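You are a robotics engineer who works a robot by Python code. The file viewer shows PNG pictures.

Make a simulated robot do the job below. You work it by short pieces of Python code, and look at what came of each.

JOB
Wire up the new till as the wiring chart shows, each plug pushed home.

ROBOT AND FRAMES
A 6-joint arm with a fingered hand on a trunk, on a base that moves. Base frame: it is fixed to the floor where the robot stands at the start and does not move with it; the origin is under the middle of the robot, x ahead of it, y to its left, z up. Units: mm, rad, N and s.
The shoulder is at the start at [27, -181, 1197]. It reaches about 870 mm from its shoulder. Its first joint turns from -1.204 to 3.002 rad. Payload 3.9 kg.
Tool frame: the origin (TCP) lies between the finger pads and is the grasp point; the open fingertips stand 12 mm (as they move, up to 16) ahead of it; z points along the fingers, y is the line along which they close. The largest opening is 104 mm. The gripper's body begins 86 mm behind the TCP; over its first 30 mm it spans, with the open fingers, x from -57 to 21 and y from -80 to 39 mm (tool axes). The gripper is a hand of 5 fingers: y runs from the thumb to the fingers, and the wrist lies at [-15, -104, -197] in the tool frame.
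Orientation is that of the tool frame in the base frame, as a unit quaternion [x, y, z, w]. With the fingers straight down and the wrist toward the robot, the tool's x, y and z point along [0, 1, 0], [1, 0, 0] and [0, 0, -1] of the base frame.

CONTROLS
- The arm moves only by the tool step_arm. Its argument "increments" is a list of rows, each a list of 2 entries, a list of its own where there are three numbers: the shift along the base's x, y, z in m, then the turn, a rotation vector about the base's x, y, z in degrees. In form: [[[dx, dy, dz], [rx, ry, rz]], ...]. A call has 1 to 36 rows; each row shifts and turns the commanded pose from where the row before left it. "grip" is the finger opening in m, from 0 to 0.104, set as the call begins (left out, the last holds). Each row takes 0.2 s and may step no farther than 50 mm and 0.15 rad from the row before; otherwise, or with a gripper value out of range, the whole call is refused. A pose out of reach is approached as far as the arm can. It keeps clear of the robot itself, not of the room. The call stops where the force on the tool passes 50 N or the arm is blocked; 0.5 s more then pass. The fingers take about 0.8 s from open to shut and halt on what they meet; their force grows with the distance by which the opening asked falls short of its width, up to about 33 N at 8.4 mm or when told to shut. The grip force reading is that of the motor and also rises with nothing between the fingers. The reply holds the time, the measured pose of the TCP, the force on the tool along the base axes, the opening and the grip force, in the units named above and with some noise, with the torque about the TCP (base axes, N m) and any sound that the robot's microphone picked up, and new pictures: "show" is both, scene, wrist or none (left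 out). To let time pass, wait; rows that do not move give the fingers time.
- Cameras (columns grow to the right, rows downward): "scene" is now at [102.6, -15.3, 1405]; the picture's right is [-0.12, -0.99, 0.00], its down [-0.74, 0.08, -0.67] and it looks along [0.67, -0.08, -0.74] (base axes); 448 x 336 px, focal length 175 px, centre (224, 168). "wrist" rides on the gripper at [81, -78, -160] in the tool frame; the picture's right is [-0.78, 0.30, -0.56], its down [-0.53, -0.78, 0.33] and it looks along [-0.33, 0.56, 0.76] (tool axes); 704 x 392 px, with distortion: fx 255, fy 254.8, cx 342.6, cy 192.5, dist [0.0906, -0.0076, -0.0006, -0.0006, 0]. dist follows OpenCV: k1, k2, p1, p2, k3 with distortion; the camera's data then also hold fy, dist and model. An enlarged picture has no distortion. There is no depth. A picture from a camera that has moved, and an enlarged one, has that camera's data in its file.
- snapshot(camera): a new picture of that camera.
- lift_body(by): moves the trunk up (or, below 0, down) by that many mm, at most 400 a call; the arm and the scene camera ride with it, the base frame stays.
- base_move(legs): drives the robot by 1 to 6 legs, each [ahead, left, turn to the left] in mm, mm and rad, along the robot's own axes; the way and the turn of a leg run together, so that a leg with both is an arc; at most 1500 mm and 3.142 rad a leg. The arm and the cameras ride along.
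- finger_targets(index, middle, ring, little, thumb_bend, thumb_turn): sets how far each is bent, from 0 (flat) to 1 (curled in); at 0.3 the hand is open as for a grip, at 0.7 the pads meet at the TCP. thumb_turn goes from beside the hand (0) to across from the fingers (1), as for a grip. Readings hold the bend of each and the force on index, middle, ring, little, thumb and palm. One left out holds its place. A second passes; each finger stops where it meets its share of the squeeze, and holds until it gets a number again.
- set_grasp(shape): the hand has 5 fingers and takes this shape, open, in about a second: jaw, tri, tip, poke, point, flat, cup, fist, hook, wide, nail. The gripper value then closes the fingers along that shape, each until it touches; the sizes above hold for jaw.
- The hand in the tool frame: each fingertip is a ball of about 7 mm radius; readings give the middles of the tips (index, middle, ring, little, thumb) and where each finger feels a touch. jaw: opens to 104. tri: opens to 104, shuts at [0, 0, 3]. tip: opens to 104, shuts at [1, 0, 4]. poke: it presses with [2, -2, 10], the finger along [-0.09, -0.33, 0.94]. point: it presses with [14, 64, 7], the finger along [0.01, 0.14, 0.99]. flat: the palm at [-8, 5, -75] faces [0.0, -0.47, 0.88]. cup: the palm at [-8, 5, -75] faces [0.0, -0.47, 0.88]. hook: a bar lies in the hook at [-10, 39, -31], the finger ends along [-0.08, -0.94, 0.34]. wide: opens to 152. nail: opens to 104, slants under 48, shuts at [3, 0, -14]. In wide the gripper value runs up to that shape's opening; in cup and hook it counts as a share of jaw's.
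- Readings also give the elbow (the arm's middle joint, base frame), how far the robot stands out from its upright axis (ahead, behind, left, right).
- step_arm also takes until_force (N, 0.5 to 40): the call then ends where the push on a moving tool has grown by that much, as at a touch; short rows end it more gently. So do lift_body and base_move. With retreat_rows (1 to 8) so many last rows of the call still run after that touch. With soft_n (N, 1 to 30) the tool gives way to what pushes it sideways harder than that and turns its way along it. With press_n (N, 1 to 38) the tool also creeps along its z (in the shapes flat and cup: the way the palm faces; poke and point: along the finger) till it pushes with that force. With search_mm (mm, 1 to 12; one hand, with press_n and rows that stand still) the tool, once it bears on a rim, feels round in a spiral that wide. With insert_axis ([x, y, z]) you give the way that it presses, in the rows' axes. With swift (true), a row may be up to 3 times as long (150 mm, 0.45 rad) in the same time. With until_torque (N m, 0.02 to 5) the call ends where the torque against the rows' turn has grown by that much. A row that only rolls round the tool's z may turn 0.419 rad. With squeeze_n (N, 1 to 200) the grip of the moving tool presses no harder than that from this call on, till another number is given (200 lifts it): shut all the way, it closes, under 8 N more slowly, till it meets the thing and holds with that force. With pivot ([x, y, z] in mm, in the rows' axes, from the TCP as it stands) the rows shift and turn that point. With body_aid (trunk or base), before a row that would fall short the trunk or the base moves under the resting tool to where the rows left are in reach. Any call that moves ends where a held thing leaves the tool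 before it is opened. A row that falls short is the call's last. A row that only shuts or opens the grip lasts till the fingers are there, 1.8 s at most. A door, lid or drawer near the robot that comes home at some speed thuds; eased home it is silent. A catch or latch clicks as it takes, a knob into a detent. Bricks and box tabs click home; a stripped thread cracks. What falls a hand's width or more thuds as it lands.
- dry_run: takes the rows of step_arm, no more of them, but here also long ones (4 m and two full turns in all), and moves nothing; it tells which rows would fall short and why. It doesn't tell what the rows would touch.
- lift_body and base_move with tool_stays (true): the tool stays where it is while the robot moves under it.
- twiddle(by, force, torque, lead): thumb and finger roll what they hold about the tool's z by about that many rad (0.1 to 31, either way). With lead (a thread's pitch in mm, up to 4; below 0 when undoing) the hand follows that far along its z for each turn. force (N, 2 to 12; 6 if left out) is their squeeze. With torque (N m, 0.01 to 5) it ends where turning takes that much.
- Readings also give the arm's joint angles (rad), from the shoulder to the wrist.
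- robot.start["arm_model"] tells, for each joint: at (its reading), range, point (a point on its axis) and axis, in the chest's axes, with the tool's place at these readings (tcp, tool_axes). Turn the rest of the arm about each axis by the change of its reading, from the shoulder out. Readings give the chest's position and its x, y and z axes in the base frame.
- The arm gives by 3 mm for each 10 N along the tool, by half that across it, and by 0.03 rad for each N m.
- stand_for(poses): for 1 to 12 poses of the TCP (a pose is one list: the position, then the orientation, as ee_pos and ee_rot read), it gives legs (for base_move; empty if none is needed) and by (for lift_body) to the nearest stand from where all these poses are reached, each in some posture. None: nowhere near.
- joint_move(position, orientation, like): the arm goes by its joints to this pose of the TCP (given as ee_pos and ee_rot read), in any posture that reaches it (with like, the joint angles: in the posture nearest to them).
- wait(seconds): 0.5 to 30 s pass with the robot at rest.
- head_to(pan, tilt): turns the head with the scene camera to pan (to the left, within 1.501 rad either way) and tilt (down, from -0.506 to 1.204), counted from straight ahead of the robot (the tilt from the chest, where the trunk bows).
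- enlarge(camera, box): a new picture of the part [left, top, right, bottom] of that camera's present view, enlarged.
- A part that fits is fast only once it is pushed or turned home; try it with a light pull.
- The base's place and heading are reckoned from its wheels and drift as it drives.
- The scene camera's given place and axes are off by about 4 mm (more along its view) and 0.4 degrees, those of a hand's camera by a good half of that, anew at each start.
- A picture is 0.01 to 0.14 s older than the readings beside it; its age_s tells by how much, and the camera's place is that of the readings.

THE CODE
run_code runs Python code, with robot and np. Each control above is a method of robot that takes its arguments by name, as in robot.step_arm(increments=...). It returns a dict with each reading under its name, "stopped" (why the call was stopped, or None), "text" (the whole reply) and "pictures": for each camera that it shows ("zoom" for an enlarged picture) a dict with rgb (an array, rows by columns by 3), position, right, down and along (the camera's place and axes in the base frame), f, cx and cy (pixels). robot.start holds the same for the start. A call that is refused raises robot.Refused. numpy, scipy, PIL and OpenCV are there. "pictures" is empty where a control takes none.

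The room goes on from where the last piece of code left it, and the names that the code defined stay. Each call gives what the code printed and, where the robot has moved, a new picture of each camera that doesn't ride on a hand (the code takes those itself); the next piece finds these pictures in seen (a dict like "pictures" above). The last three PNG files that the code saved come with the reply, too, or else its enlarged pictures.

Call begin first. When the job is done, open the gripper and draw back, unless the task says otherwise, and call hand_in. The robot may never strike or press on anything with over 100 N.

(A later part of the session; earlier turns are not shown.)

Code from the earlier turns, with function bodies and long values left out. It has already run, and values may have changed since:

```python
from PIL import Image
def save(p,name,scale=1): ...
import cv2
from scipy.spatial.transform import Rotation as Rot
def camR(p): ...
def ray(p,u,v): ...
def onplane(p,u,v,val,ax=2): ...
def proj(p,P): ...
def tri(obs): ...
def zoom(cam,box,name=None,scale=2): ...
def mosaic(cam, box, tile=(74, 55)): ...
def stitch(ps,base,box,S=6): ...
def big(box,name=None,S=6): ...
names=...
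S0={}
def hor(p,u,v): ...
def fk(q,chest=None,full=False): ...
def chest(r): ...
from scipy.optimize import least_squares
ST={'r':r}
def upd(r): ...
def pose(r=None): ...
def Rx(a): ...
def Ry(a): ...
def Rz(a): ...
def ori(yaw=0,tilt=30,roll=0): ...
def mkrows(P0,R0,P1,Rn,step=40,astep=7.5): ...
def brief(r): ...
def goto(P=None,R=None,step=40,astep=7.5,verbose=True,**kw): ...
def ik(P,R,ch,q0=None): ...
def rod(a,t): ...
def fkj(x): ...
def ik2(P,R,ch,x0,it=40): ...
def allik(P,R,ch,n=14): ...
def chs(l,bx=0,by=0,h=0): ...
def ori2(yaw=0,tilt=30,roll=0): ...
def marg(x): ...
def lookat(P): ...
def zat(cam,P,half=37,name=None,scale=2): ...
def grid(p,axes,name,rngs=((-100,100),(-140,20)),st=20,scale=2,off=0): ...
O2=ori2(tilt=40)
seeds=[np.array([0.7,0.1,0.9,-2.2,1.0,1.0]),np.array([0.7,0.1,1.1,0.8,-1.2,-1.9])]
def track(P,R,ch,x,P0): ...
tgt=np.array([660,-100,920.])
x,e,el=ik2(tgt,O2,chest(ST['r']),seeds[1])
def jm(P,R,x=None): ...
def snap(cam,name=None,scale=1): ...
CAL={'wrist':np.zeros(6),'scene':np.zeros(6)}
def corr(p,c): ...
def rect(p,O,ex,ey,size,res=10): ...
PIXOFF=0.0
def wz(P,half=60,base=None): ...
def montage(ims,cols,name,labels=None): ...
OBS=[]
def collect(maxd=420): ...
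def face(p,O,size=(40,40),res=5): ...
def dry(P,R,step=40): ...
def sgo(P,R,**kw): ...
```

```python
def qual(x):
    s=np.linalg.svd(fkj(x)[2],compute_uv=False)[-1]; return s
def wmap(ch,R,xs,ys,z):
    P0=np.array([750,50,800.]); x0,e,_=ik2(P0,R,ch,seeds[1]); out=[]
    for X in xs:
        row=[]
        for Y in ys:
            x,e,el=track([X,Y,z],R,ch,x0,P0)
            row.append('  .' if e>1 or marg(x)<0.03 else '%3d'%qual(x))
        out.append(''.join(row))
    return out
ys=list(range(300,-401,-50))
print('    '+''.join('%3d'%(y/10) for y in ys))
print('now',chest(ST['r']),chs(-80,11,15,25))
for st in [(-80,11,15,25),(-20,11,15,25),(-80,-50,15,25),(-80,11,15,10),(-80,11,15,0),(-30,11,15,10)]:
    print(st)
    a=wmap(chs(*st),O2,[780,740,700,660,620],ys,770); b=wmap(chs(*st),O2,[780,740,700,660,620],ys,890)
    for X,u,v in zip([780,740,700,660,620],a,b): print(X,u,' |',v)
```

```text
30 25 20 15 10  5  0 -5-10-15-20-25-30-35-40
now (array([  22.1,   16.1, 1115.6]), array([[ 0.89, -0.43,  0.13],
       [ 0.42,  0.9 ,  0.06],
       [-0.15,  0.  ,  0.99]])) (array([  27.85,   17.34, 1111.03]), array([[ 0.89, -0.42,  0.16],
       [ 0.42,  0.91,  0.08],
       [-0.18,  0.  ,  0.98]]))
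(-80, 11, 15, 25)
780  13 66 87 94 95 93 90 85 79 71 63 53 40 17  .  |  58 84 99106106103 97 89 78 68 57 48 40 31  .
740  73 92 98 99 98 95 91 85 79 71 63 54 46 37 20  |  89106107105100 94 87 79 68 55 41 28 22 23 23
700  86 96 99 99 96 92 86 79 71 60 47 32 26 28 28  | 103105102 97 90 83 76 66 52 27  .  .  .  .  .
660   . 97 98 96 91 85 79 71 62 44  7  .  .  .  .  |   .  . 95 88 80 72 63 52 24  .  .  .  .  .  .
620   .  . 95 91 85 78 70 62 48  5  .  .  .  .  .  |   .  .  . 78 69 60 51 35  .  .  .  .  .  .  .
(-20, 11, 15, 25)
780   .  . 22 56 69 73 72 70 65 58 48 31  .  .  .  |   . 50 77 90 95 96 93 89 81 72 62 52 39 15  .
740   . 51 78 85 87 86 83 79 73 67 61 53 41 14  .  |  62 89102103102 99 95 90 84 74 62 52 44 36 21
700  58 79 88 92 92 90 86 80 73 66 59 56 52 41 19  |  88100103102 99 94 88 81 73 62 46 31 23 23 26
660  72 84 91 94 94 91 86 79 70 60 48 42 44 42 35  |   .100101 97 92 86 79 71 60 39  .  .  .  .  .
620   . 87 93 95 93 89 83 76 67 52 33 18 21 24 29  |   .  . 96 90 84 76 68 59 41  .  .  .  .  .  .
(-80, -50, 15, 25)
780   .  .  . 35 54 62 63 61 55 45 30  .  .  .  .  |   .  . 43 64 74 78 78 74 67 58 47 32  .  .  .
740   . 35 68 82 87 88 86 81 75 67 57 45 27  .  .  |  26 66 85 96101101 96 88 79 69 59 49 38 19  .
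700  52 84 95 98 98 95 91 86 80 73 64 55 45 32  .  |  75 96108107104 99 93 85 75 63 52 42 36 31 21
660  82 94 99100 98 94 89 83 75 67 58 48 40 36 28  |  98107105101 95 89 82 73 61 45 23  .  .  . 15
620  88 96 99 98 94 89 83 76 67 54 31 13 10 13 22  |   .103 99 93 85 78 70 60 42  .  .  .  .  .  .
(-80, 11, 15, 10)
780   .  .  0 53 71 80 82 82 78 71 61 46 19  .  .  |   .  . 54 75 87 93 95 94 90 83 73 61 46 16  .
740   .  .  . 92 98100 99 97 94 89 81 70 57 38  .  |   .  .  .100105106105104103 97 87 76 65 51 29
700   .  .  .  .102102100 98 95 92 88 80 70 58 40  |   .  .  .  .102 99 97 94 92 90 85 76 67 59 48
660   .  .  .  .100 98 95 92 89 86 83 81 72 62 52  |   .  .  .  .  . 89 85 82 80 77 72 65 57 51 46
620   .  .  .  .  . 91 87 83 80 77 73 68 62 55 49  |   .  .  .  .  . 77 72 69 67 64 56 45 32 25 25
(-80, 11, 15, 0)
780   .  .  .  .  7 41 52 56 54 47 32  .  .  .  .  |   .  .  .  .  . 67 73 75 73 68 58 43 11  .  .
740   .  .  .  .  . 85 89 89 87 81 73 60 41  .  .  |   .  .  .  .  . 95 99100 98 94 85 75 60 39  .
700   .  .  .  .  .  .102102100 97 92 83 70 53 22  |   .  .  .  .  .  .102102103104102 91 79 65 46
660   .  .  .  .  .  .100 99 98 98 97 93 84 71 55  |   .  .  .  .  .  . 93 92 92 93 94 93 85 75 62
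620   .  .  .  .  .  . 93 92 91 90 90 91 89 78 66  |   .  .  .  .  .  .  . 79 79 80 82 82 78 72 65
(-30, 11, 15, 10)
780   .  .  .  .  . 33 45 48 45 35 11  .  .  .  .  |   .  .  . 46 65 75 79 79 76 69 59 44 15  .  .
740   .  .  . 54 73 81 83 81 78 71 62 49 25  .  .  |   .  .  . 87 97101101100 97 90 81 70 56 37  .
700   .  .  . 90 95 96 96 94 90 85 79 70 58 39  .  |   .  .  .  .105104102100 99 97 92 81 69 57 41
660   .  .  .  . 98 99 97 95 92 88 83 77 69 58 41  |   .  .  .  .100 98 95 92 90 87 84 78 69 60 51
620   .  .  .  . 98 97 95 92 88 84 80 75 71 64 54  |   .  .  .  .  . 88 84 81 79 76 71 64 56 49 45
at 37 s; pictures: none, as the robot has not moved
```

```python
r=upd(robot.lift_body(by=25)); print(brief(r),r['chest position'])
def blank():
    Image.fromarray(np.zeros((8,8,3),np.uint8)).save('z.png')
for P,R in [([680,60,960],O2),([670,150,950],ori2(10,40)),([680,150,840],ori2(15,35)),([690,200,840],ori2(25,40)),([660,50,830],ori2(10,45)),([690,60,840],ori2(35,30)),([690,-40,840],ori2(0,40,20)),([690,-20,850],ori2(-20,40,-10)),([715,-130,830],O2),([715,-220,830],O2),([715,-290,830],O2)]:
    if sgo(P,R,verbose=False): print(collect(), ST['r']['joint angles'])
montage([face(z,S0[n]+[0,0,-10],(50,50),2.5) for n,z in OBS],11,'a.png',[n for n,z in OBS])
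```

```text
pos [692.8, -60.5, 1004.4] F [0.2, -1.1, -0.2] T [0.03, 0.02, -0.01] gap 17.4 ff [0.1, 0.1, 0.0, 0.1, 0.0, 0.0] [14.8, 12.5, 1142.9]
['RLAN', 'SUSB', 'S12', 'S24', 'S5', 'S19'] [0.768, 0.183, 0.0, 1.904, 0.508, -1.662, -1.124]
['RLAN', 'PUSB', 'S12', 'S24', 'S5'] [0.836, -0.024, 0.0, 1.752, 0.438, -1.639, -1.312]
['PUSB', 'S12', 'S24'] [0.74, 0.03, 0.0, 1.562, 0.56, -1.489, -1.447]
['P24', 'PUSB', 'S12'] [0.831, -0.012, 0.0, 1.388, 0.635, -1.435, -1.672]
['S12', 'S24', 'S5', 'S19'] [0.424, 0.295, 0.0, 1.904, 0.717, -1.285, -1.388]
['S12', 'S24', 'S5', 'S19'] [0.848, 0.326, 0.0, 1.372, 1.035, -1.724, -1.721]
['RLAN', 'S12', 'S24', 'S5', 'S19', 'T19'] [0.278, 0.738, 0.0, 1.827, 1.25, -0.808, -1.187]
['R12', 'RLAN', 'PUSB', 'S12', 'S24', 'S5', 'S19', 'T19', 'TLAN', 'TUSB1'] [0.565, 0.169, 0.0, 1.81, 0.143, -1.471, -1.047]
['SUSB', 'S24', 'S5', 'S19', 'T19', 'TLAN', 'TUSB1', 'TUSB2'] [0.34, 0.841, 0.0, 1.723, 1.148, -1.021, -1.283]
['SUSB', 'S19', 'T19', 'TLAN', 'TUSB1', 'TUSB2', 'TVID'] [0.185, 1.14, 0.0, 1.616, 1.55, -0.822, -1.473]
['D5', 'T19', 'TUSB1', 'TUSB2', 'TVID', 'TUSBC'] [0.073, 1.326, 0.0, 1.449, 1.957, -0.766, -1.785]
at 58 s; pictures: scene, a.png
```

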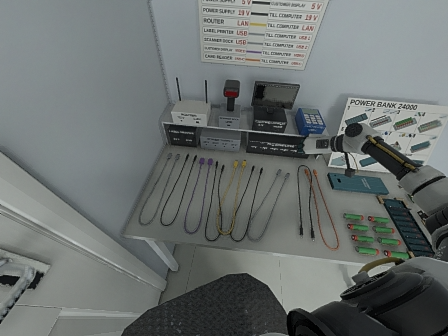

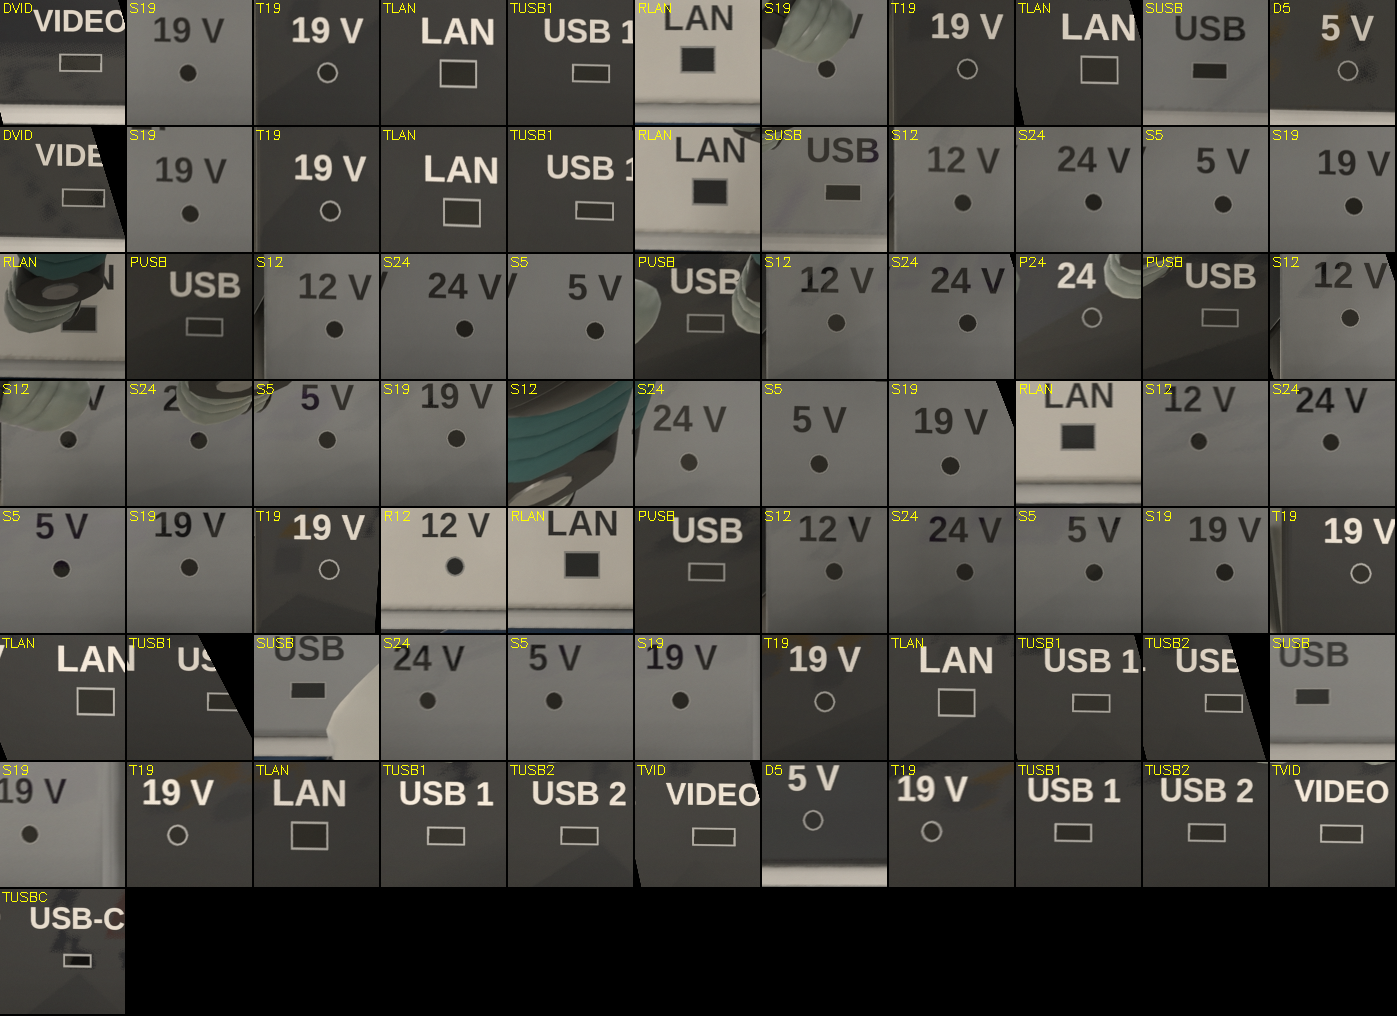

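```python
def kind(n): return 'lan' if 'LAN' in n else 'usbc' if 'USBC' in n else 'usb' if 'USB' in n else 'vid' if 'VID' in n else 'dc'
SZ={'dc':(6.7,6.7),'lan':(13.5,9.7),'usb':(13.5,5.9),'vid':(15.5,5.9),'usbc':(9.8,4.2)}
def tmpl(k,res):
    w,h=SZ[k]; n=int((w+2)*res)|1; m=int((h+2)*res)|1
    a=(np.arange(n)-(n-1)/2)/res;b=(np.arange(m)-(m-1)/2)/res;A,B=np.meshgrid(a,b)
    d=np.hypot(A,B)-w/2 if k=='dc' else np.maximum(abs(A)-w/2,abs(B)-h/2)
    return np.clip(d/0.3,-1,1).astype(np.float32),((d<0.7)&(d>-2.0)).astype(np.float32)
def detect(z,n,O,size=(44,30),res=8):
    g=face(z,O,size,res).astype(np.float32).mean(2); T,M=tmpl(kind(n),res)
    c=cv2.matchTemplate(g,T,cv2.TM_CCOEFF_NORMED,mask=M); c[~np.isfinite(c)]=0; c[c>1.001]=0
    j,i=np.unravel_index(c.argmax(),c.shape); sc=c[j,i]; di=dj=0
    if 0<i<c.shape[1]-1 and 0<j<c.shape[0]-1:
        di=(c[j,i-1]-c[j,i+1])/(2*(c[j,i-1]+c[j,i+1]-2*sc)+1e-9); dj=(c[j-1,i]-c[j+1,i])/(2*(c[j-1,i]+c[j+1,i]-2*sc)+1e-9)
    a=(i+di+(T.shape[1]-1)/2-(g.shape[1]-1)/2)/res; b=(j+dj+(T.shape[0]-1)/2-(g.shape[0]-1)/2)/res
    X=np.array(O)+[0,-a,-b]; return proj(z,X)[0],float(sc),X
DET=[]
for n,z in OBS:
    uv,sc,X=detect(z,n,S0[n]+[0,-3,-14],(44,22)); DET.append((n,z,uv,sc))
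print(np.round([d[3] for d in DET],2))
good=[d for d in DET if d[3]>0.8]
def ba(good,S,c0=np.zeros(6)):
    ns=sorted(set(d[0] for d in good),key=names.index)
    def f(v):
        c=v[:6]*[1,1,1,1e-3,1e-3,1e-3]; e=[]
        for n,z,uv,sc in good:
            X=v[6+3*ns.index(n):9+3*ns.index(n)]; q=corr(z,c)
            e+=list((proj(q,X)[0]-uv)/z['f']*np.linalg.norm(X-z['position'])/0.3)
        e+=list(v[:3]/2.5)+list(v[3:6]/5)
        for k,n in enumerate(ns): e+=list((v[6+3*k:9+3*k]-S[n])/30)
        return np.array(e)
    s=least_squares(f,np.r_[c0,np.concatenate([S[n] for n in ns])],loss='soft_l1')
    cov=np.linalg.inv(s.jac.T@s.jac); sd=np.sqrt(np.diag(cov))
    print('cal',s.x[:6],sd[:6]); e=s.fun[:2*len(good)].reshape(-1,2)*0.3; print('rms',np.sqrt((e**2).mean()),np.abs(e).max())
    for k,n in enumerate(ns): print(n,s.x[6+3*k:9+3*k],sd[6+3*k:9+3*k],sum(d[0]==n for d in good))
    return s.x[:6]*[1,1,1,1e-3,1e-3,1e-3],{n:s.x[6+3*k:9+3*k] for k,n in enumerate(ns)},e
cw,S1,e=ba(good,S0)
print(np.round(e,1).tolist())
```

```text
[0.95 0.98 0.97 0.93 0.94 0.94 0.98 0.98 0.95 0.98 0.97 0.92 0.98 0.97 0.93 0.92 0.95 0.98 0.98 0.98 0.99 0.99 0.75 0.92 0.98 0.98 0.98 0.95 0.99 0.98 0.91
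 0.93 0.98 0.97 0.98 0.99 0.99 0.5  0.98 0.98 0.96 0.46 0.97 0.97 0.98 0.99 0.98 0.98 0.54 0.92 0.99 0.98 0.99 0.99 0.98 0.94 0.54 0.98 0.97 0.98 0.99 0.98
 0.97 0.96 0.95 0.97 0.98 0.97 0.96 0.97 0.97 0.95 0.95 0.95 0.97 0.97 0.95 0.85]
cal [ 0.6   1.45 -0.77  1.78 -0.15  4.05] [0.59 0.72 0.29 1.58 1.1  0.59]
rms 0.5709162860773755 2.5605410652674467
R12 [780.42 253.87 894.41] [20.74 21.75  3.36] 1
RLAN [770.96 175.97 894.21] [0.85 0.91 0.57] 2
SUSB [765.64  40.43 894.13] [0.55 0.7  0.55] 4
D5 [762.45 -94.05 893.4 ] [0.51 0.62 0.54] 2
DVID [ 760.56 -164.46  893.3 ] [1.16 0.65 0.78] 2
P24 [781.08 292.57 766.62] [18.41 21.   13.14] 1
PUSB [769.55 224.07 772.73] [1.22 1.28 1.23] 4
S12 [768.77 141.63 771.09] [0.62 0.62 0.55] 7
S24 [767.11  97.55 771.17] [0.5  0.56 0.53] 8
S5 [765.67  53.53 771.36] [0.47 0.56 0.52] 7
S19 [764.22   9.5  771.33] [0.47 0.58 0.55] 10
T19 [761.87 -84.21 770.77] [0.55 0.56 0.64] 8
TLAN [ 759.61 -132.37  771.7 ] [0.44 0.63 0.54] 6
TUSB1 [ 759.15 -180.08  770.18] [0.5  0.59 0.59] 5
TUSB2 [ 758.83 -227.51  769.59] [0.67 0.59 0.62] 3
TVID [ 757.33 -275.79  768.71] [1.44 0.68 1.19] 2
TUSBC [ 759.48 -323.31  767.28] [25.83  5.67 16.36] 1
[[-0.1, -0.5], [0.2, -0.2], [0.2, -0.3], [0.5, -0.3], [0.1, -0.9], [-0.1, -0.1], [-0.1, -0.6], [-0.3, -0.8], [-0.0, -0.7], [-0.0, 0.1], [0.0, 0.0], [0.1, 0.4], [-0.1, 0.2], [-0.1, 0.3], [-0.2, 0.4], [-0.0, -0.0], [0.1, 0.1], [-0.3, -0.5], [-0.1, 0.0], [-0.2, -0.2], [-0.1, -0.2], [-0.2, -0.3], [-0.0, 0.2], [0.2, 0.0], [-0.0, -0.0], [-0.0, 0.1], [1.0, 1.0], [0.5, 1.1], [0.3, 1.2], [0.0, -0.0], [0.1, -1.3], [-0.6, -1.3], [0.1, -0.1], [-0.1, -0.1], [-0.0, 0.1], [-0.2, 0.3], [0.9, 0.0], [0.8, 0.0], [0.3, 0.1], [0.6, 0.1], [0.5, -0.1], [0.6, -0.1], [0.5, -0.0], [0.2, 0.2], [0.0, -0.0], [-0.9, -0.1], [-1.1, -0.1], [-1.0, -0.2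], [-0.8, -0.2], [-0.7, -0.2], [-0.6, -0.7], [-0.4, -0.1], [-0.1, 0.1], [-0.4, 0.3], [-0.2, 0.3], [-0.3, 0.3], [-0.5, 0.6], [-0.1, 0.7], [-1.0, 0.6], [-0.5, -0.1], [2.6, 0.1], [2.1, 0.1], [1.6, 0.4], [2.1, 0.1], [1.1, 0.4], [1.3, 0.2], [0.5, 0.1], [-0.0, -0.0], [0.4, -0.2], [-0.0, -0.2], [0.0, -0.0], [-0.8, -0.1], [0.0, -0.0]]
at 58 s; pictures: none, as the robot has not moved
```

```python
CAL['wrist']=cw
YAW=-1.5
SK=dict(S1)
def facex(y): return 764.1+0.026*y
for n,dy in (('R12',70),): SK[n]=SK['RLAN']+[0.026*dy,dy,0]
SK['P24']=SK['PUSB']+[1.6,60,0]; SK['TUSBC']=SK['TVID']+[-1.2,-48,0]; SK['CUSBC']=np.array([facex(-308),-308,893])
def W(P,half=60):
    z=wz(P,half); return None if z is None else corr(z,CAL['wrist'])
def top(p,O,size=(80,80),res=8,g=10):
    im=rect(p,O,[0,-1,0],[-1,0,0],size,res)
    if g:
        H,Wd=im.shape[:2]
        for y in range(int(np.ceil((O[1]-size[0]/2)/g))*g,int(O[1]+size[0]/2)+1,g):
            u=int(round((O[1]-y)*res+(Wd-1)/2)); cv2.putText(im,str(y),(u-12,H-4),0,0.35,(255,255,0),1)
            for x in range(int(np.ceil((O[0]-size[1]/2)/g))*g,int(O[0]+size[1]/2)+1,g):
                v=int(round((O[0]-x)*res+(H-1)/2)); cv2.circle(im,(u,v),1,(255,0,0),-1); cv2.putText(im,str(x),(0,v+4),0,0.35,(255,255,0),1)
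    return im
sgo([715,-130,850],O2); sgo([700,-60,860],O2); robot.wait(seconds=1)
a=[snap('wrist') for _ in range(3)]; print([ (p['position'],p['along']) for p in a])
p1=W([665,-105,750],90); save(p1,'a.png')
sgo([700,-20,860],ori2(20,15)); robot.wait(seconds=1)
p2=W([665,-105,750],90); save(p2,'b.png')
montage([top(p1,[665,-105,748],(90,80),6),top(p2,[665,-105,748],(90,80),6)],2,'c.png')
```

```text
pos [715.3, -132.6, 850.8] F [0.0, 0.8, -0.7] T [-0.02, -0.03, 0.02] gap 17.5 ff [0.0, 0.0, 0.0, 0.0, 0.0, 0.0] | joints allow a turn about the tool's z of: [4.014, -1.222] err [ 0.3 -2.6  0.8] 0.26
pos [701.4, -60.6, 859.9] F [-0.8, -0.5, 0.8] T [0.01, -0.01, 0.0] gap 17.5 ff [0.0, 0.1, 0.0, 0.0, 0.0, 0.0] | joints allow a turn about the tool's z of: [4.014, -1.047] err [ 1.4 -0.6 -0.1] 0.49
[(array([ 536.2, -137.6,  932.4]), array([ 0.74,  0.56, -0.37])), (array([ 536.2, -137.6,  932.4]), array([ 0.74,  0.56, -0.37])), (array([ 536.2, -137.6,  932.4]), array([ 0.74,  0.56, -0.37]))]
pos [698.9, -18.4, 859.7] F [0.1, -0.2, 0.5] T [0.02, 0.01, -0.02] gap 17.5 ff [0.0, 0.0, 0.1, 0.0, 0.1, 0.0] | joints allow a turn about the tool's z of: [3.665, -0.349] err [-1.1  1.6 -0.3] 0.19
at 64 s; pictures: scene, a.png, b.png, c.png
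```

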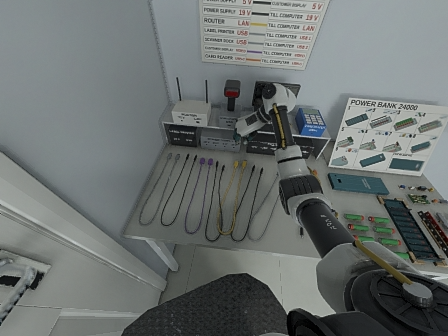

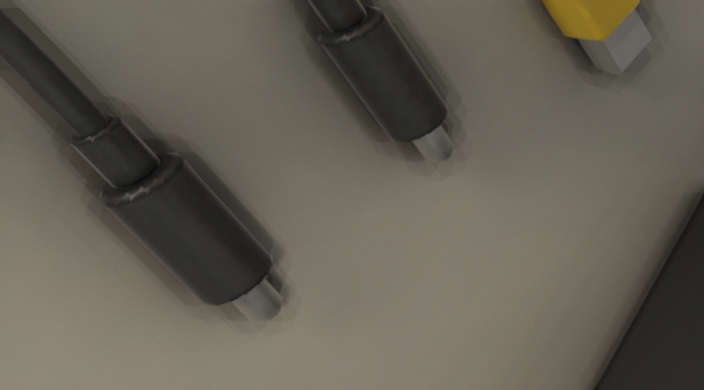

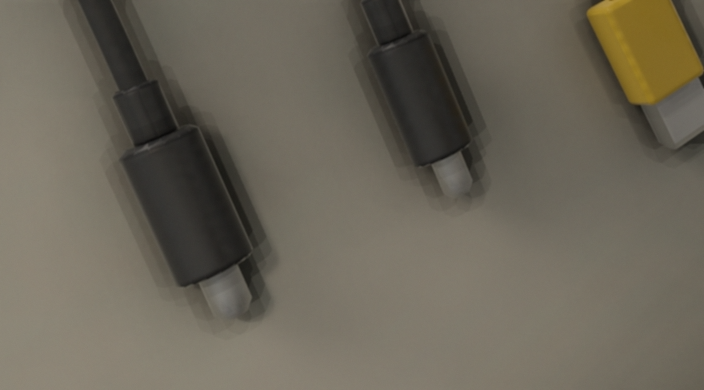

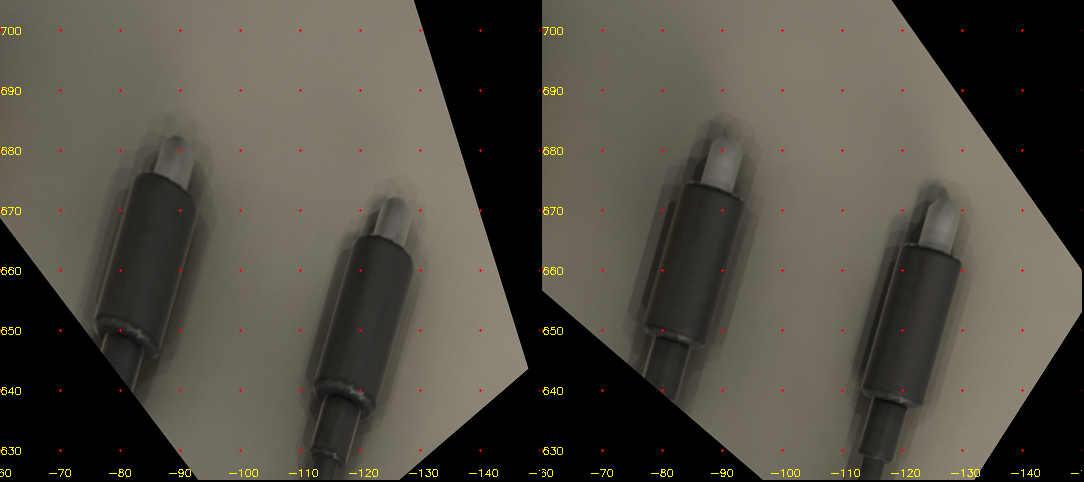

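```python
Z=[[0,0,0],[0,0,0]]
def still(n=2,**kw): return upd(robot.step_arm(increments=[Z]*n,**kw))
def fine(P,R,tol=0.4,n=4,verbose=True):
    P=np.array(P,float)
    for i in range(n):
        P0,R0=pose(); e=np.linalg.norm(P-P0); a=np.degrees(Rot.from_matrix(R@R0.T).magnitude())
        if e<tol and a<0.35: break
        r=upd(robot.step_arm(increments=mkrows(P0,R0,P,R,25,5)+[Z]))
        if r['stopped']: print('STOP',brief(r)); break
    P0,R0=pose()
    if verbose: print('fine',i,P0,'err',P0-P,round(np.degrees(Rot.from_matrix(R@R0.T).magnitude()),2))
GT=np.array([0,-1.0,3.3])
def up(p,P,size=(90,70),res=8):
    # upright view, as seen from the camera, centred on P
    d=np.array(P)-p['position']; d/=np.linalg.norm(d); ex=np.cross(d,[0,0,1]); ex/=np.linalg.norm(ex); ey=np.cross(d,ex)
    Wd,H=int(size[0]*res),int(size[1]*res); D=np.linalg.norm(np.array(P)-p['position'])
    return dict(rgb=rect(p,P,ex,ey,size,res),position=np.array(p['position']),right=ex,down=ey,along=d,f=D*res,cx=(Wd-1)/2,cy=(H-1)/2)
Pg=np.array([660.7,-84.2,750.]); Rg=ori2(-14.5,40)
print(dry(Pg+[0,0,40]-Rg@GT,Rg))
goto(Pg+[0,0,40]-Rg@GT,Rg,grip=0.026); fine(Pg+[0,0,18]-Rg@GT,Rg)
p=W(Pg,90); save(up(p,Pg+[0,0,10]),'a.png'); print(ST['r']['fingertips'],ST['r']['joint angles'])
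save(dict(rgb=top(p,[665,-85,748],(70,70),8)),'b.png')
```

```text
every row is in reach
pos [658.5, -81.7, 794.0] F [-0.3, -0.8, 0.4] T [0.04, -0.03, -0.02] gap 28.0 ff [0.1, 0.1, 0.0, 0.1, 0.0, 0.0] | joints allow a turn about the tool's z of: [3.84, -1.396] err [-0.4   1.    1.47] 0.4
fine 3 [659.7 -83.4 771.3] err [ 0.8  -0.7   0.77] 0.19
[[1.4, 19.7, 4.5], [-9.4, -3.7, -47.5], [-25.2, -6.9, -54.4], [-37.0, -7.8, -60.5], [-0.3, -21.6, 2.2]] [0.169, 0.52, 0.0, 1.915, 0.543, -1.009, -0.937]
at 69 s; pictures: scene, a.png, b.png
```

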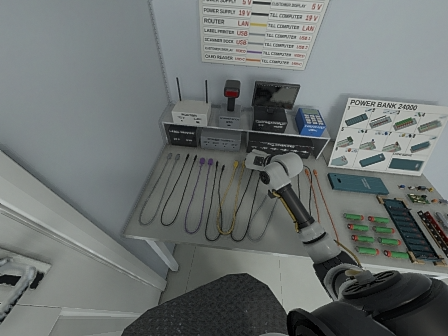

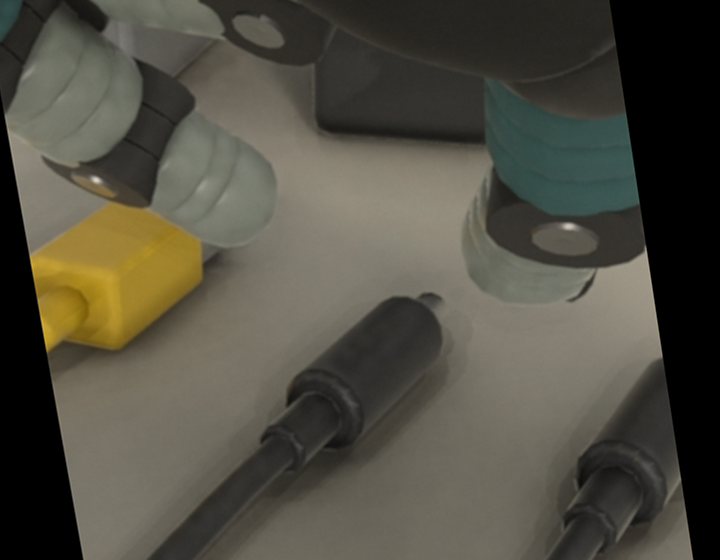

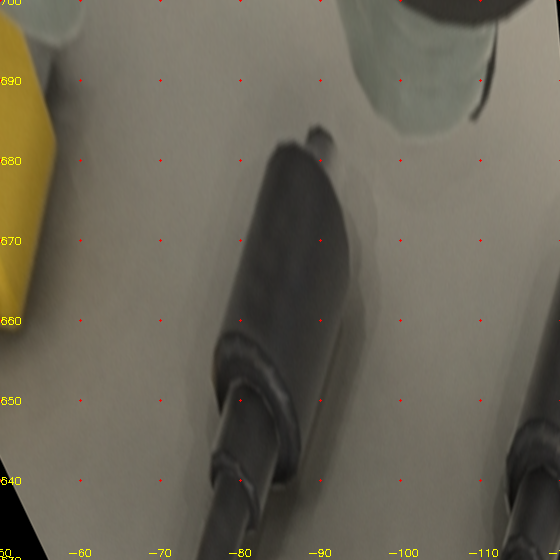

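```python
for d in [(0,0,0),(0,0,0),(1,0,0),(1,0,0),(0,0,0),(-1,0,0),(-1,0,0),(0,1,0),(0,1,0),(0,-1,0),(0,-1,0),(0,0,1),(0,0,1),(0,0,-1),(0,0,-1),(0,0,0)]:
    r=upd(robot.step_arm(increments=[[[v/1000 for v in d],[0,0,0]],Z])); a=r['ee_pos']; t=r['time_s']
    r=upd(robot.wait(seconds=0.5)); print(d,a,r['ee_pos'],r['ee_rot'],t,r['chest position'],r['wrist_force'],r.get('mean force'))
```

```text
(0, 0, 0) [659.8, -83.4, 771.5] [659.8, -83.4, 771.5] [0.12, 0.932, -0.044, 0.339] 69.1 [12.9, 12.0, 1143.3] [0.4, -0.7, -0.4] [0.02, -0.41, 0.17]
(0, 0, 0) [659.8, -83.4, 771.4] [659.7, -83.3, 771.4] [0.12, 0.932, -0.044, 0.339] 70.1 [12.9, 12.0, 1143.3] [0.2, -0.2, -0.5] [-0.04, 0.14, -0.01]
(1, 0, 0) [660.7, -81.4, 772.0] [660.7, -81.3, 771.9] [0.12, 0.932, -0.044, 0.339] 71.1 [12.9, 12.0, 1143.3] [0.2, 0.3, 1.3] [0.09, -0.2, -0.38]
(1, 0, 0) [660.7, -81.8, 770.3] [660.8, -82.1, 770.5] [0.12, 0.932, -0.044, 0.339] 72.1 [12.9, 12.1, 1143.3] [0.1, -0.3, 0.4] [0.16, 0.08, 0.12]
(0, 0, 0) [660.8, -82.3, 770.4] [660.8, -82.3, 770.4] [0.12, 0.932, -0.044, 0.339] 73.1 [12.9, 12.0, 1143.3] [0.0, -0.1, -0.4] [-0.27, -0.36, 0.05]
(-1, 0, 0) [660.8, -81.4, 771.9] [660.7, -81.3, 771.9] [0.12, 0.932, -0.044, 0.339] 74.1 [12.9, 12.0, 1143.3] [0.0, -0.2, 0.6] [0.3, 0.4, -0.27]
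(-1, 0, 0) [659.0, -82.7, 770.2] [659.0, -82.6, 770.1] [0.12, 0.932, -0.044, 0.339] 75.1 [12.9, 12.0, 1143.3] [0.0, 0.2, 0.2] [-0.26, 0.01, -0.15]
(0, 1, 0) [658.6, -82.0, 771.7] [658.6, -81.9, 771.7] [0.12, 0.932, -0.044, 0.339] 76.3 [12.9, 12.0, 1143.3] [-0.1, -0.1, -0.3] [0.12, -0.15, 0.16]
(0, 1, 0) [658.9, -79.9, 772.9] [658.9, -79.9, 772.9] [0.12, 0.932, -0.044, 0.339] 77.3 [12.9, 12.0, 1143.3] [0.4, -0.2, 0.2] [-0.24, -0.11, 0.23]
(0, -1, 0) [658.1, -81.5, 772.1] [658.5, -81.6, 772.1] [0.12, 0.932, -0.044, 0.339] 78.6 [12.9, 12.0, 1143.3] [0.6, 0.1, 0.4] [-0.08, -0.13, 0.22]
(0, -1, 0) [659.7, -81.9, 772.3] [659.6, -81.9, 772.2] [0.12, 0.932, -0.044, 0.339] 79.6 [12.9, 12.0, 1143.3] [0.6, -0.7, 0.2] [0.28, 0.17, 0.43]
(0, 0, 1) [658.7, -82.4, 772.7] [658.7, -82.4, 772.6] [0.12, 0.932, -0.044, 0.339] 80.6 [12.9, 12.0, 1143.3] [-0.1, -0.9, -0.7] [0.13, 0.2, 0.11]
(0, 0, 1) [657.7, -83.3, 774.0] [657.7, -83.4, 773.7] [0.119, 0.932, -0.043, 0.339] 81.6 [12.9, 12.0, 1143.3] [-0.2, 0.1, -0.2] [0.14, 0.15, -0.21]
(0, 0, -1) [658.1, -83.8, 772.5] [658.0, -83.8, 772.5] [0.119, 0.932, -0.043, 0.339] 82.9 [12.9, 12.0, 1143.3] [0.3, 0.7, -0.2] [-0.45, -0.09, 0.27]
(0, 0, -1) [659.2, -82.9, 770.5] [659.2, -82.9, 770.4] [0.119, 0.932, -0.043, 0.339] 84.0 [12.9, 12.0, 1143.3] [0.2, -0.6, 0.3] [-0.28, -0.11, 0.02]
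(0, 0, 0) [659.1, -82.9, 770.4] [659.2, -82.9, 770.4] [0.119, 0.932, -0.043, 0.339] 85.0 [12.9, 12.0, 1143.3] [1.1, -1.5, -0.3] [0.02, 0.23, 0.13]
at 86 s; pictures: scene
```

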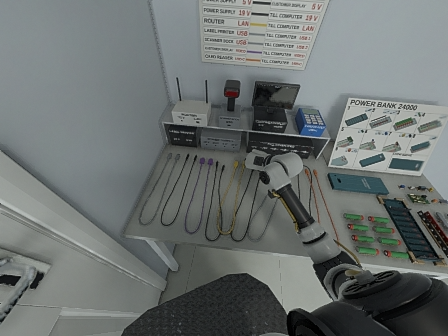

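```python
CMD={}
def sync(): CMD['P'],CMD['R']=pose()
def mv(P=None,R=None,step=40,astep=7.5,hold=1,verbose=False,**kw):
    P=CMD['P'] if P is None else np.array(P,float); R=CMD['R'] if R is None else R
    rows=mkrows(CMD['P'],CMD['R'],P,R,step,astep)
    if not('until_force' in kw): rows+=[Z]*hold
    for i in range(0,len(rows),36):
        r=upd(robot.step_arm(increments=rows[i:i+36],**kw))
        if r['stopped']: break
    short='out of reach' in r['text']
    if r['stopped'] or short: sync()
    else:
        CMD['P'],CMD['R']=P,R; Pm,Rm=pose()
        if np.linalg.norm(np.array(r['wrist_force']))<3:
            CMD['P']=P+0.35*(Pm-P); CMD['R']=Rot.from_rotvec(0.35*Rot.from_matrix(Rm@R.T).as_rotvec()).as_matrix()@R
    if verbose or r['stopped'] or short: print(brief(r))
    return r
def rel(d,**kw): return mv(CMD['P']+np.array(d,float),**kw)
sync()
T0=Pg-Rg@GT
mv(T0+[0,0,8],Rg,verbose=True)
r=mv(T0+[0,0,-6],Rg,step=1.0,until_force=3,verbose=True)
r=upd(robot.wait(seconds=0.5)); print(r['text'])
p=W(Pg,70); save(up(p,Pg,(70,50),10),'a.png')
```

```text
pos [657.7, -83.2, 760.2] F [-0.2, -0.6, 0.4] T [0.01, -0.03, -0.01] gap 28.0 ff [0.1, 0.0, 0.0, 0.0, 0.1, 0.1] | joints allow a turn about the tool's z of: [2.094, -2.094]
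pos [658.2, -83.4, 750.8] F [-0.9, 0.1, -0.6] T [-0.01, 0.01, -0.03] gap 22.3 ff [0.2, 0.0, 0.0, 0.0, 0.0, 0.1] STOPPED: stopped in row 13: the force on the tool changed by as much as was asked; the commanded pose now lies on the row's line, as far along as the tool got | joints allow a turn about the tool's z of: [2.094, -2.094] ; stopped in row 13: the force on the tool changed by as much as was asked; the commanded pose now lies on the row's line, as far along as the tool got
time_s: 89.8
ee_pos: [657.4, -81.0, 751.4]
ee_rot: [0.116, 0.933, -0.042, 0.338]
wrist_force: [0.1, 0.5, 0.0]
mean force: [0.02, 0.16, 0.72]
wrist_torque: [-0.02, -0.01, -0.03]
finger_gap: 21.1
gripper_force: 0.0
shape: tip
bend: [0.64, 0.98, 0.99, 1.0, 0.63, 1.0]
finger forces: [0.1, 0.0, 0.0, 0.0, 0.3, 0.1]
fingertips: [[1.2, 15.8, 3.0], [-9.5, -3.2, -55.3], [-25.2, -6.3, -62.6], [-36.6, -6.4, -68.4], [-0.1, -15.8, 2.3]]
joint angles: [0.159, 0.49, 0.0, 1.874, 0.541, -0.969, -0.979]
elbow: [229.7, -255.0, 848.0]
trunk travel left (down, up): [-248.0, 209.0]
robot x, y, heading: [11.3, 14.9, 0.436]
stands out: [571.0, 300.0, 284.0, 412.0]
chest position: [12.7, 12.1, 1143.3]
chest axes: [[0.8975, 0.4252, -0.1167], [-0.4279, 0.9038, 0.0029], [0.1067, 0.0473, 0.9932]]
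head pan, tilt: [-0.374, 0.744]
at 90 s; pictures: scene, a.png
```

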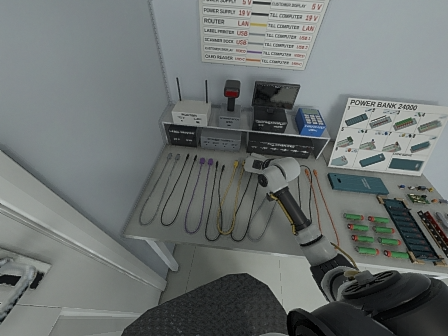

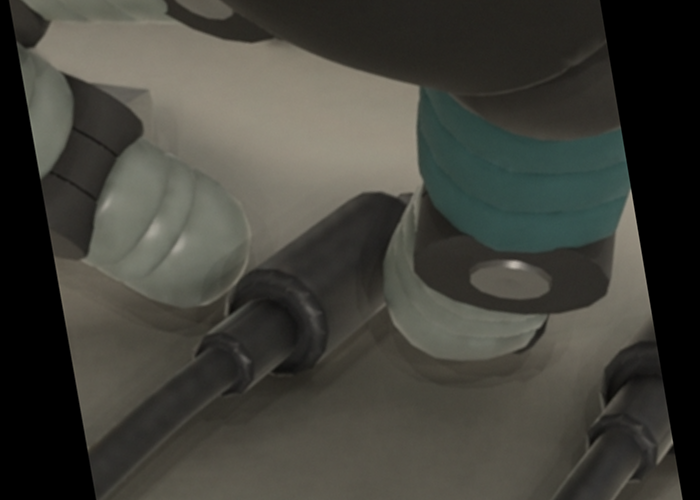

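```python
r=still(6,grip=0.0); print(brief(r),r['gripper_force'],r['fingertips'])
pa=W(Pg,70); Pa,Ra=pose()
r=rel([0,0,24],step=8,verbose=True); print(r['gripper_force'],r['fingertips'])
P,R=pose(); pb=W(P+R@GT,70)
montage([up(pa,Pa+Ra@GT,(70,50),10)['rgb'],up(pb,P+R@GT,(70,50),10)['rgb']],2,'a.png')
zat('scene',P,37,'b.png')
```

```text
pos [657.2, -81.8, 749.9] F [0.5, -0.1, 0.0] T [0.0, 0.03, -0.02] gap 0.0 ff [0.0, 0.0, 0.0, 0.0, 0.0, 0.0] STOPPED: stopped in row 6: the held thing left the tool; the commanded pose is now the measured one | mean force: [0.19, 0.21, 1.8] ; joints allow a turn about the tool's z of: [2.094, -2.094] ; stopped in row 6: the held thing left the tool; the commanded pose is now the measured one 25.8 [[4.0, -7.2, 0.0], [-9.1, -3.5, -47.8], [-25.6, -6.6, -55.7], [-35.4, -8.6, -62.1], [-6.9, 4.7, -1.7]]
pos [658.7, -82.0, 774.3] F [0.1, -1.2, -0.8] T [-0.01, 0.0, 0.0] gap 0.8 ff [0.0, 0.0, 0.0, 0.0, 0.1, 0.0] | joints allow a turn about the tool's z of: [2.094, -1.571]
32.8 [[6.7, -23.5, -10.8], [-8.9, 3.6, -52.2], [-25.3, -5.5, -64.8], [-36.9, -6.1, -70.3], [-3.9, 15.8, -7.6]]
at 93 s; pictures: scene, a.png, b.png
```

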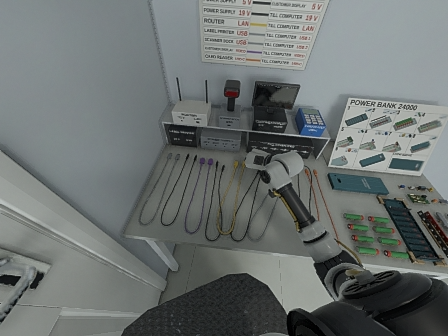

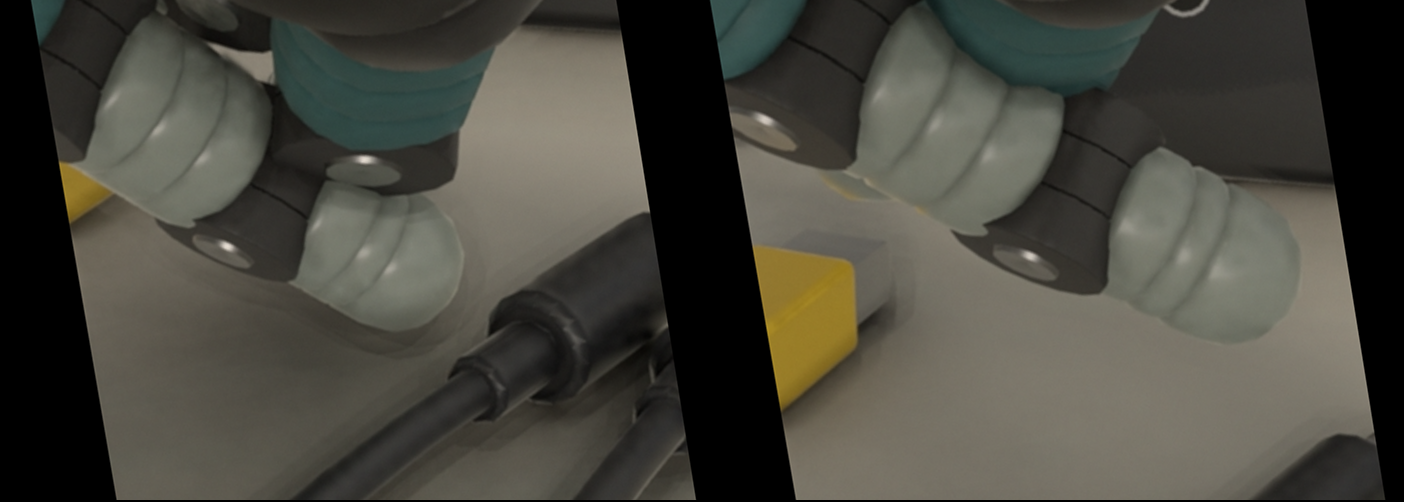

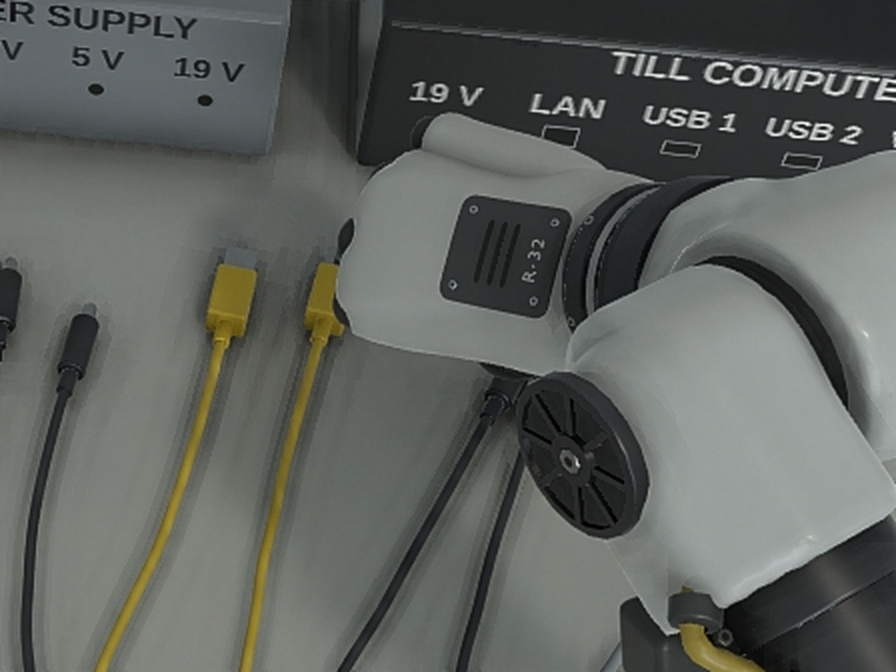

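```python
rel([30,30,90],grip=0.03,verbose=True)
r=upd(robot.set_grasp(shape='nail')); ims=[]
for g in (0.03,0.02,0.01):
    r=still(6,grip=g); print(g,r['finger_gap'],r['fingertips'],r['bend']); P,R=pose(); ims.append(up(W(P+R@[0,0,-8],80),P+R@[0,0,-8],(80,60),5.5)['rgb'])
montage(ims,3,'a.png')
p=W([655,-110,748],90); save(dict(rgb=top(p,[655,-110,748],(90,80),7)),'b.png')
```

```text
pos [688.3, -51.6, 864.3] F [0.6, -1.5, -0.6] T [0.06, 0.03, 0.0] gap 29.5 ff [0.1, 0.1, 0.0, 0.0, 0.1, 0.0] | joints allow a turn about the tool's z of: [3.665, -1.047]
0.03 29.5 [[2.2, 21.4, -13.6], [-8.9, -4.2, -47.8], [-25.2, -7.0, -55.1], [-36.8, -8.5, -62.7], [1.3, -22.1, -14.8]] [0.7, 0.93, 0.95, 0.96, 0.5, 1.0]
0.02 19.9 [[3.2, 16.9, -13.4], [-9.3, -4.4, -48.9], [-25.2, -7.0, -55.1], [-36.8, -8.5, -62.7], [3.2, -17.0, -14.6]] [0.72, 0.93, 0.95, 0.96, 0.5, 1.0]
0.01 10.1 [[3.0, 13.5, -14.3], [-8.5, -4.4, -46.8], [-25.2, -7.0, -55.1], [-35.9, -8.1, -60.2], [2.7, -13.4, -15.7]] [0.74, 0.93, 0.95, 0.96, 0.5, 1.0]
at 102 s; pictures: scene, a.png, b.png
```

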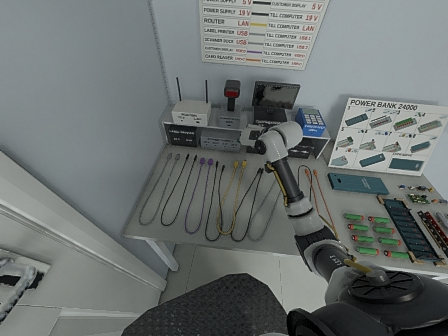

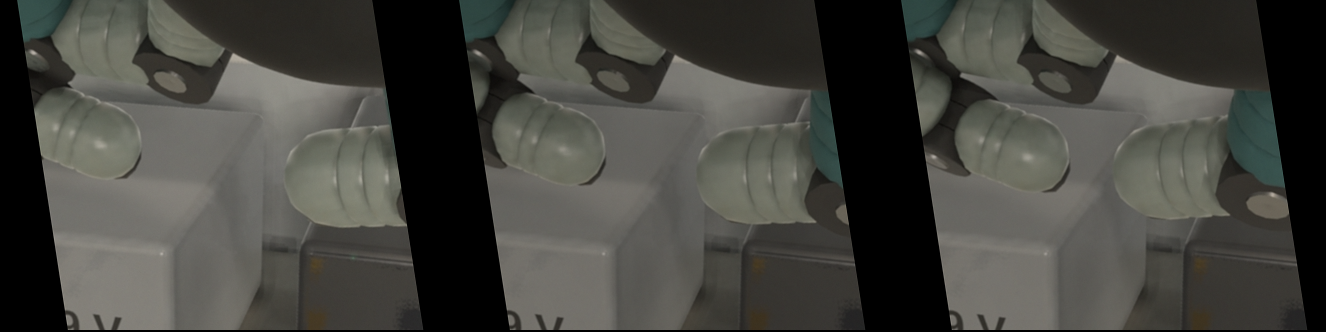

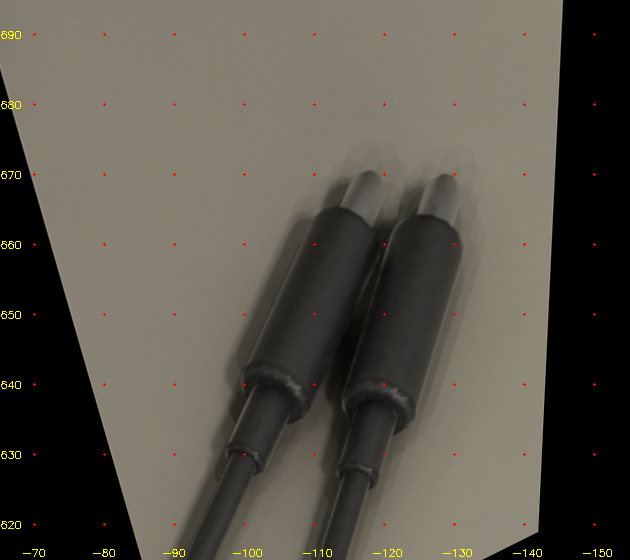

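```python
r=upd(robot.set_grasp(shape='tip'))
mv([690,120,870],ori2(15,20),grip=0.026,verbose=True); robot.wait(seconds=0.5)
p1=W([675,60,748],110); p2=W([690,-25,748],110); p3=W([690,130,748],90)
montage([top(p1,[672,60,747],(80,70),6),top(p2,[692,-28,749],(80,70),6),top(p3,[690,130,748],(80,70),6)],3,'a.png')
save(up(p2,[692,-28,749],(80,60),9),'b.png')
```

```text
pos [689.4, 121.5, 870.9] F [-0.1, -0.2, 0.8] T [0.0, -0.04, 0.0] gap 25.5 ff [0.0, 0.1, 0.1, 0.1, 0.1, 0.0] | joints allow a turn about the tool's z of: [1.92, -1.047]
Traceback (most recent call last):
  File "code30", line 4, in <module>
    montage([top(p1,[672,60,747],(80,70),6),top(p2,[692,-28,749],(80,70),6),top(p3,[690,130,748],(80,70),6)],3,'a.png')
                                            ~~~^^^^^^^^^^^^^^^^^^^^^^^^^^^^
  File "code24", line 10, in top
    im=rect(p,O,[0,-1,0],[-1,0,0],size,res)
  File "code19", line 9, in rect
    uv=proj(p,P.reshape(-1,3)).reshape(H,W,2).astype(np.float32)-PIXOFF
       ~~~~^^^^^^^^^^^^^^^^^^^
  File "code3", line 17, in proj
    P=np.atleast_2d(np.array(P,float)); c=(P-p['position'])@camR(p)
                                             ~^^^^^^^^^^^^
TypeError: 'NoneType' object is not subscriptable
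at 105 s; pictures: scene, 317_zoom.png, 320_zoom.png
```

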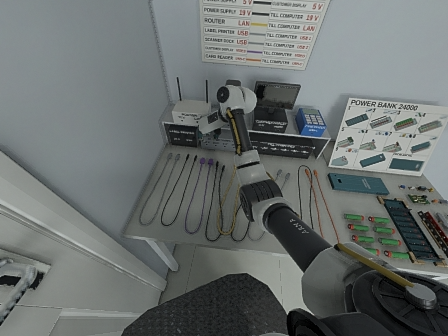

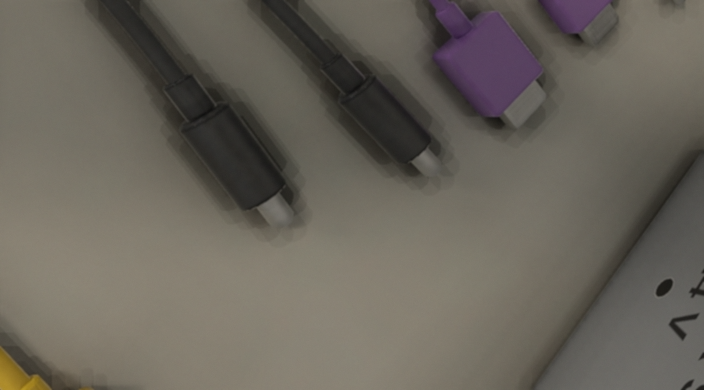

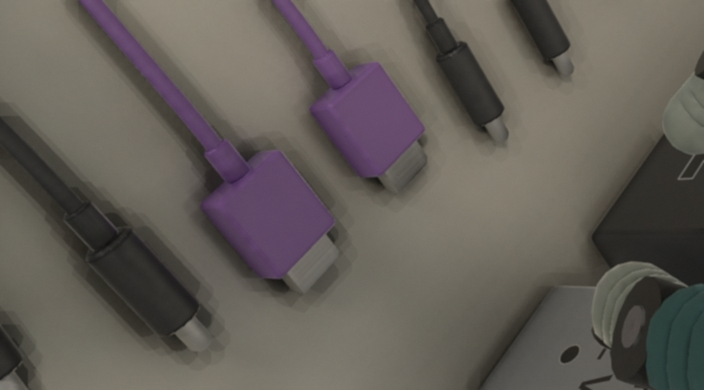

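```python
mv([700,50,870],ori2(15,15),verbose=True); robot.wait(seconds=0.5)
p2=W([690,-25,748],100); p4=W([690,130,748],70); p5=W([675,60,748],80)
montage([top(p1,[668,60,747],(70,70),6),top(p5,[668,60,747],(70,70),6),top(p2,[692,-28,749],(70,70),6),top(p3,[690,130,748],(70,70),6),top(p4,[690,130,748],(70,70),6),up(p2,[692,-28,749],(70,70),6)['rgb']],3,'a.png')
```

```text
pos [702.1, 51.0, 868.8] F [-0.4, 0.9, 0.2] T [0.0, 0.0, 0.01] gap 24.2 ff [0.1, 0.0, 0.0, 0.0, 0.1, 0.0] | joints allow a turn about the tool's z of: [4.014, -0.873]
at 107 s; pictures: scene, a.png
```

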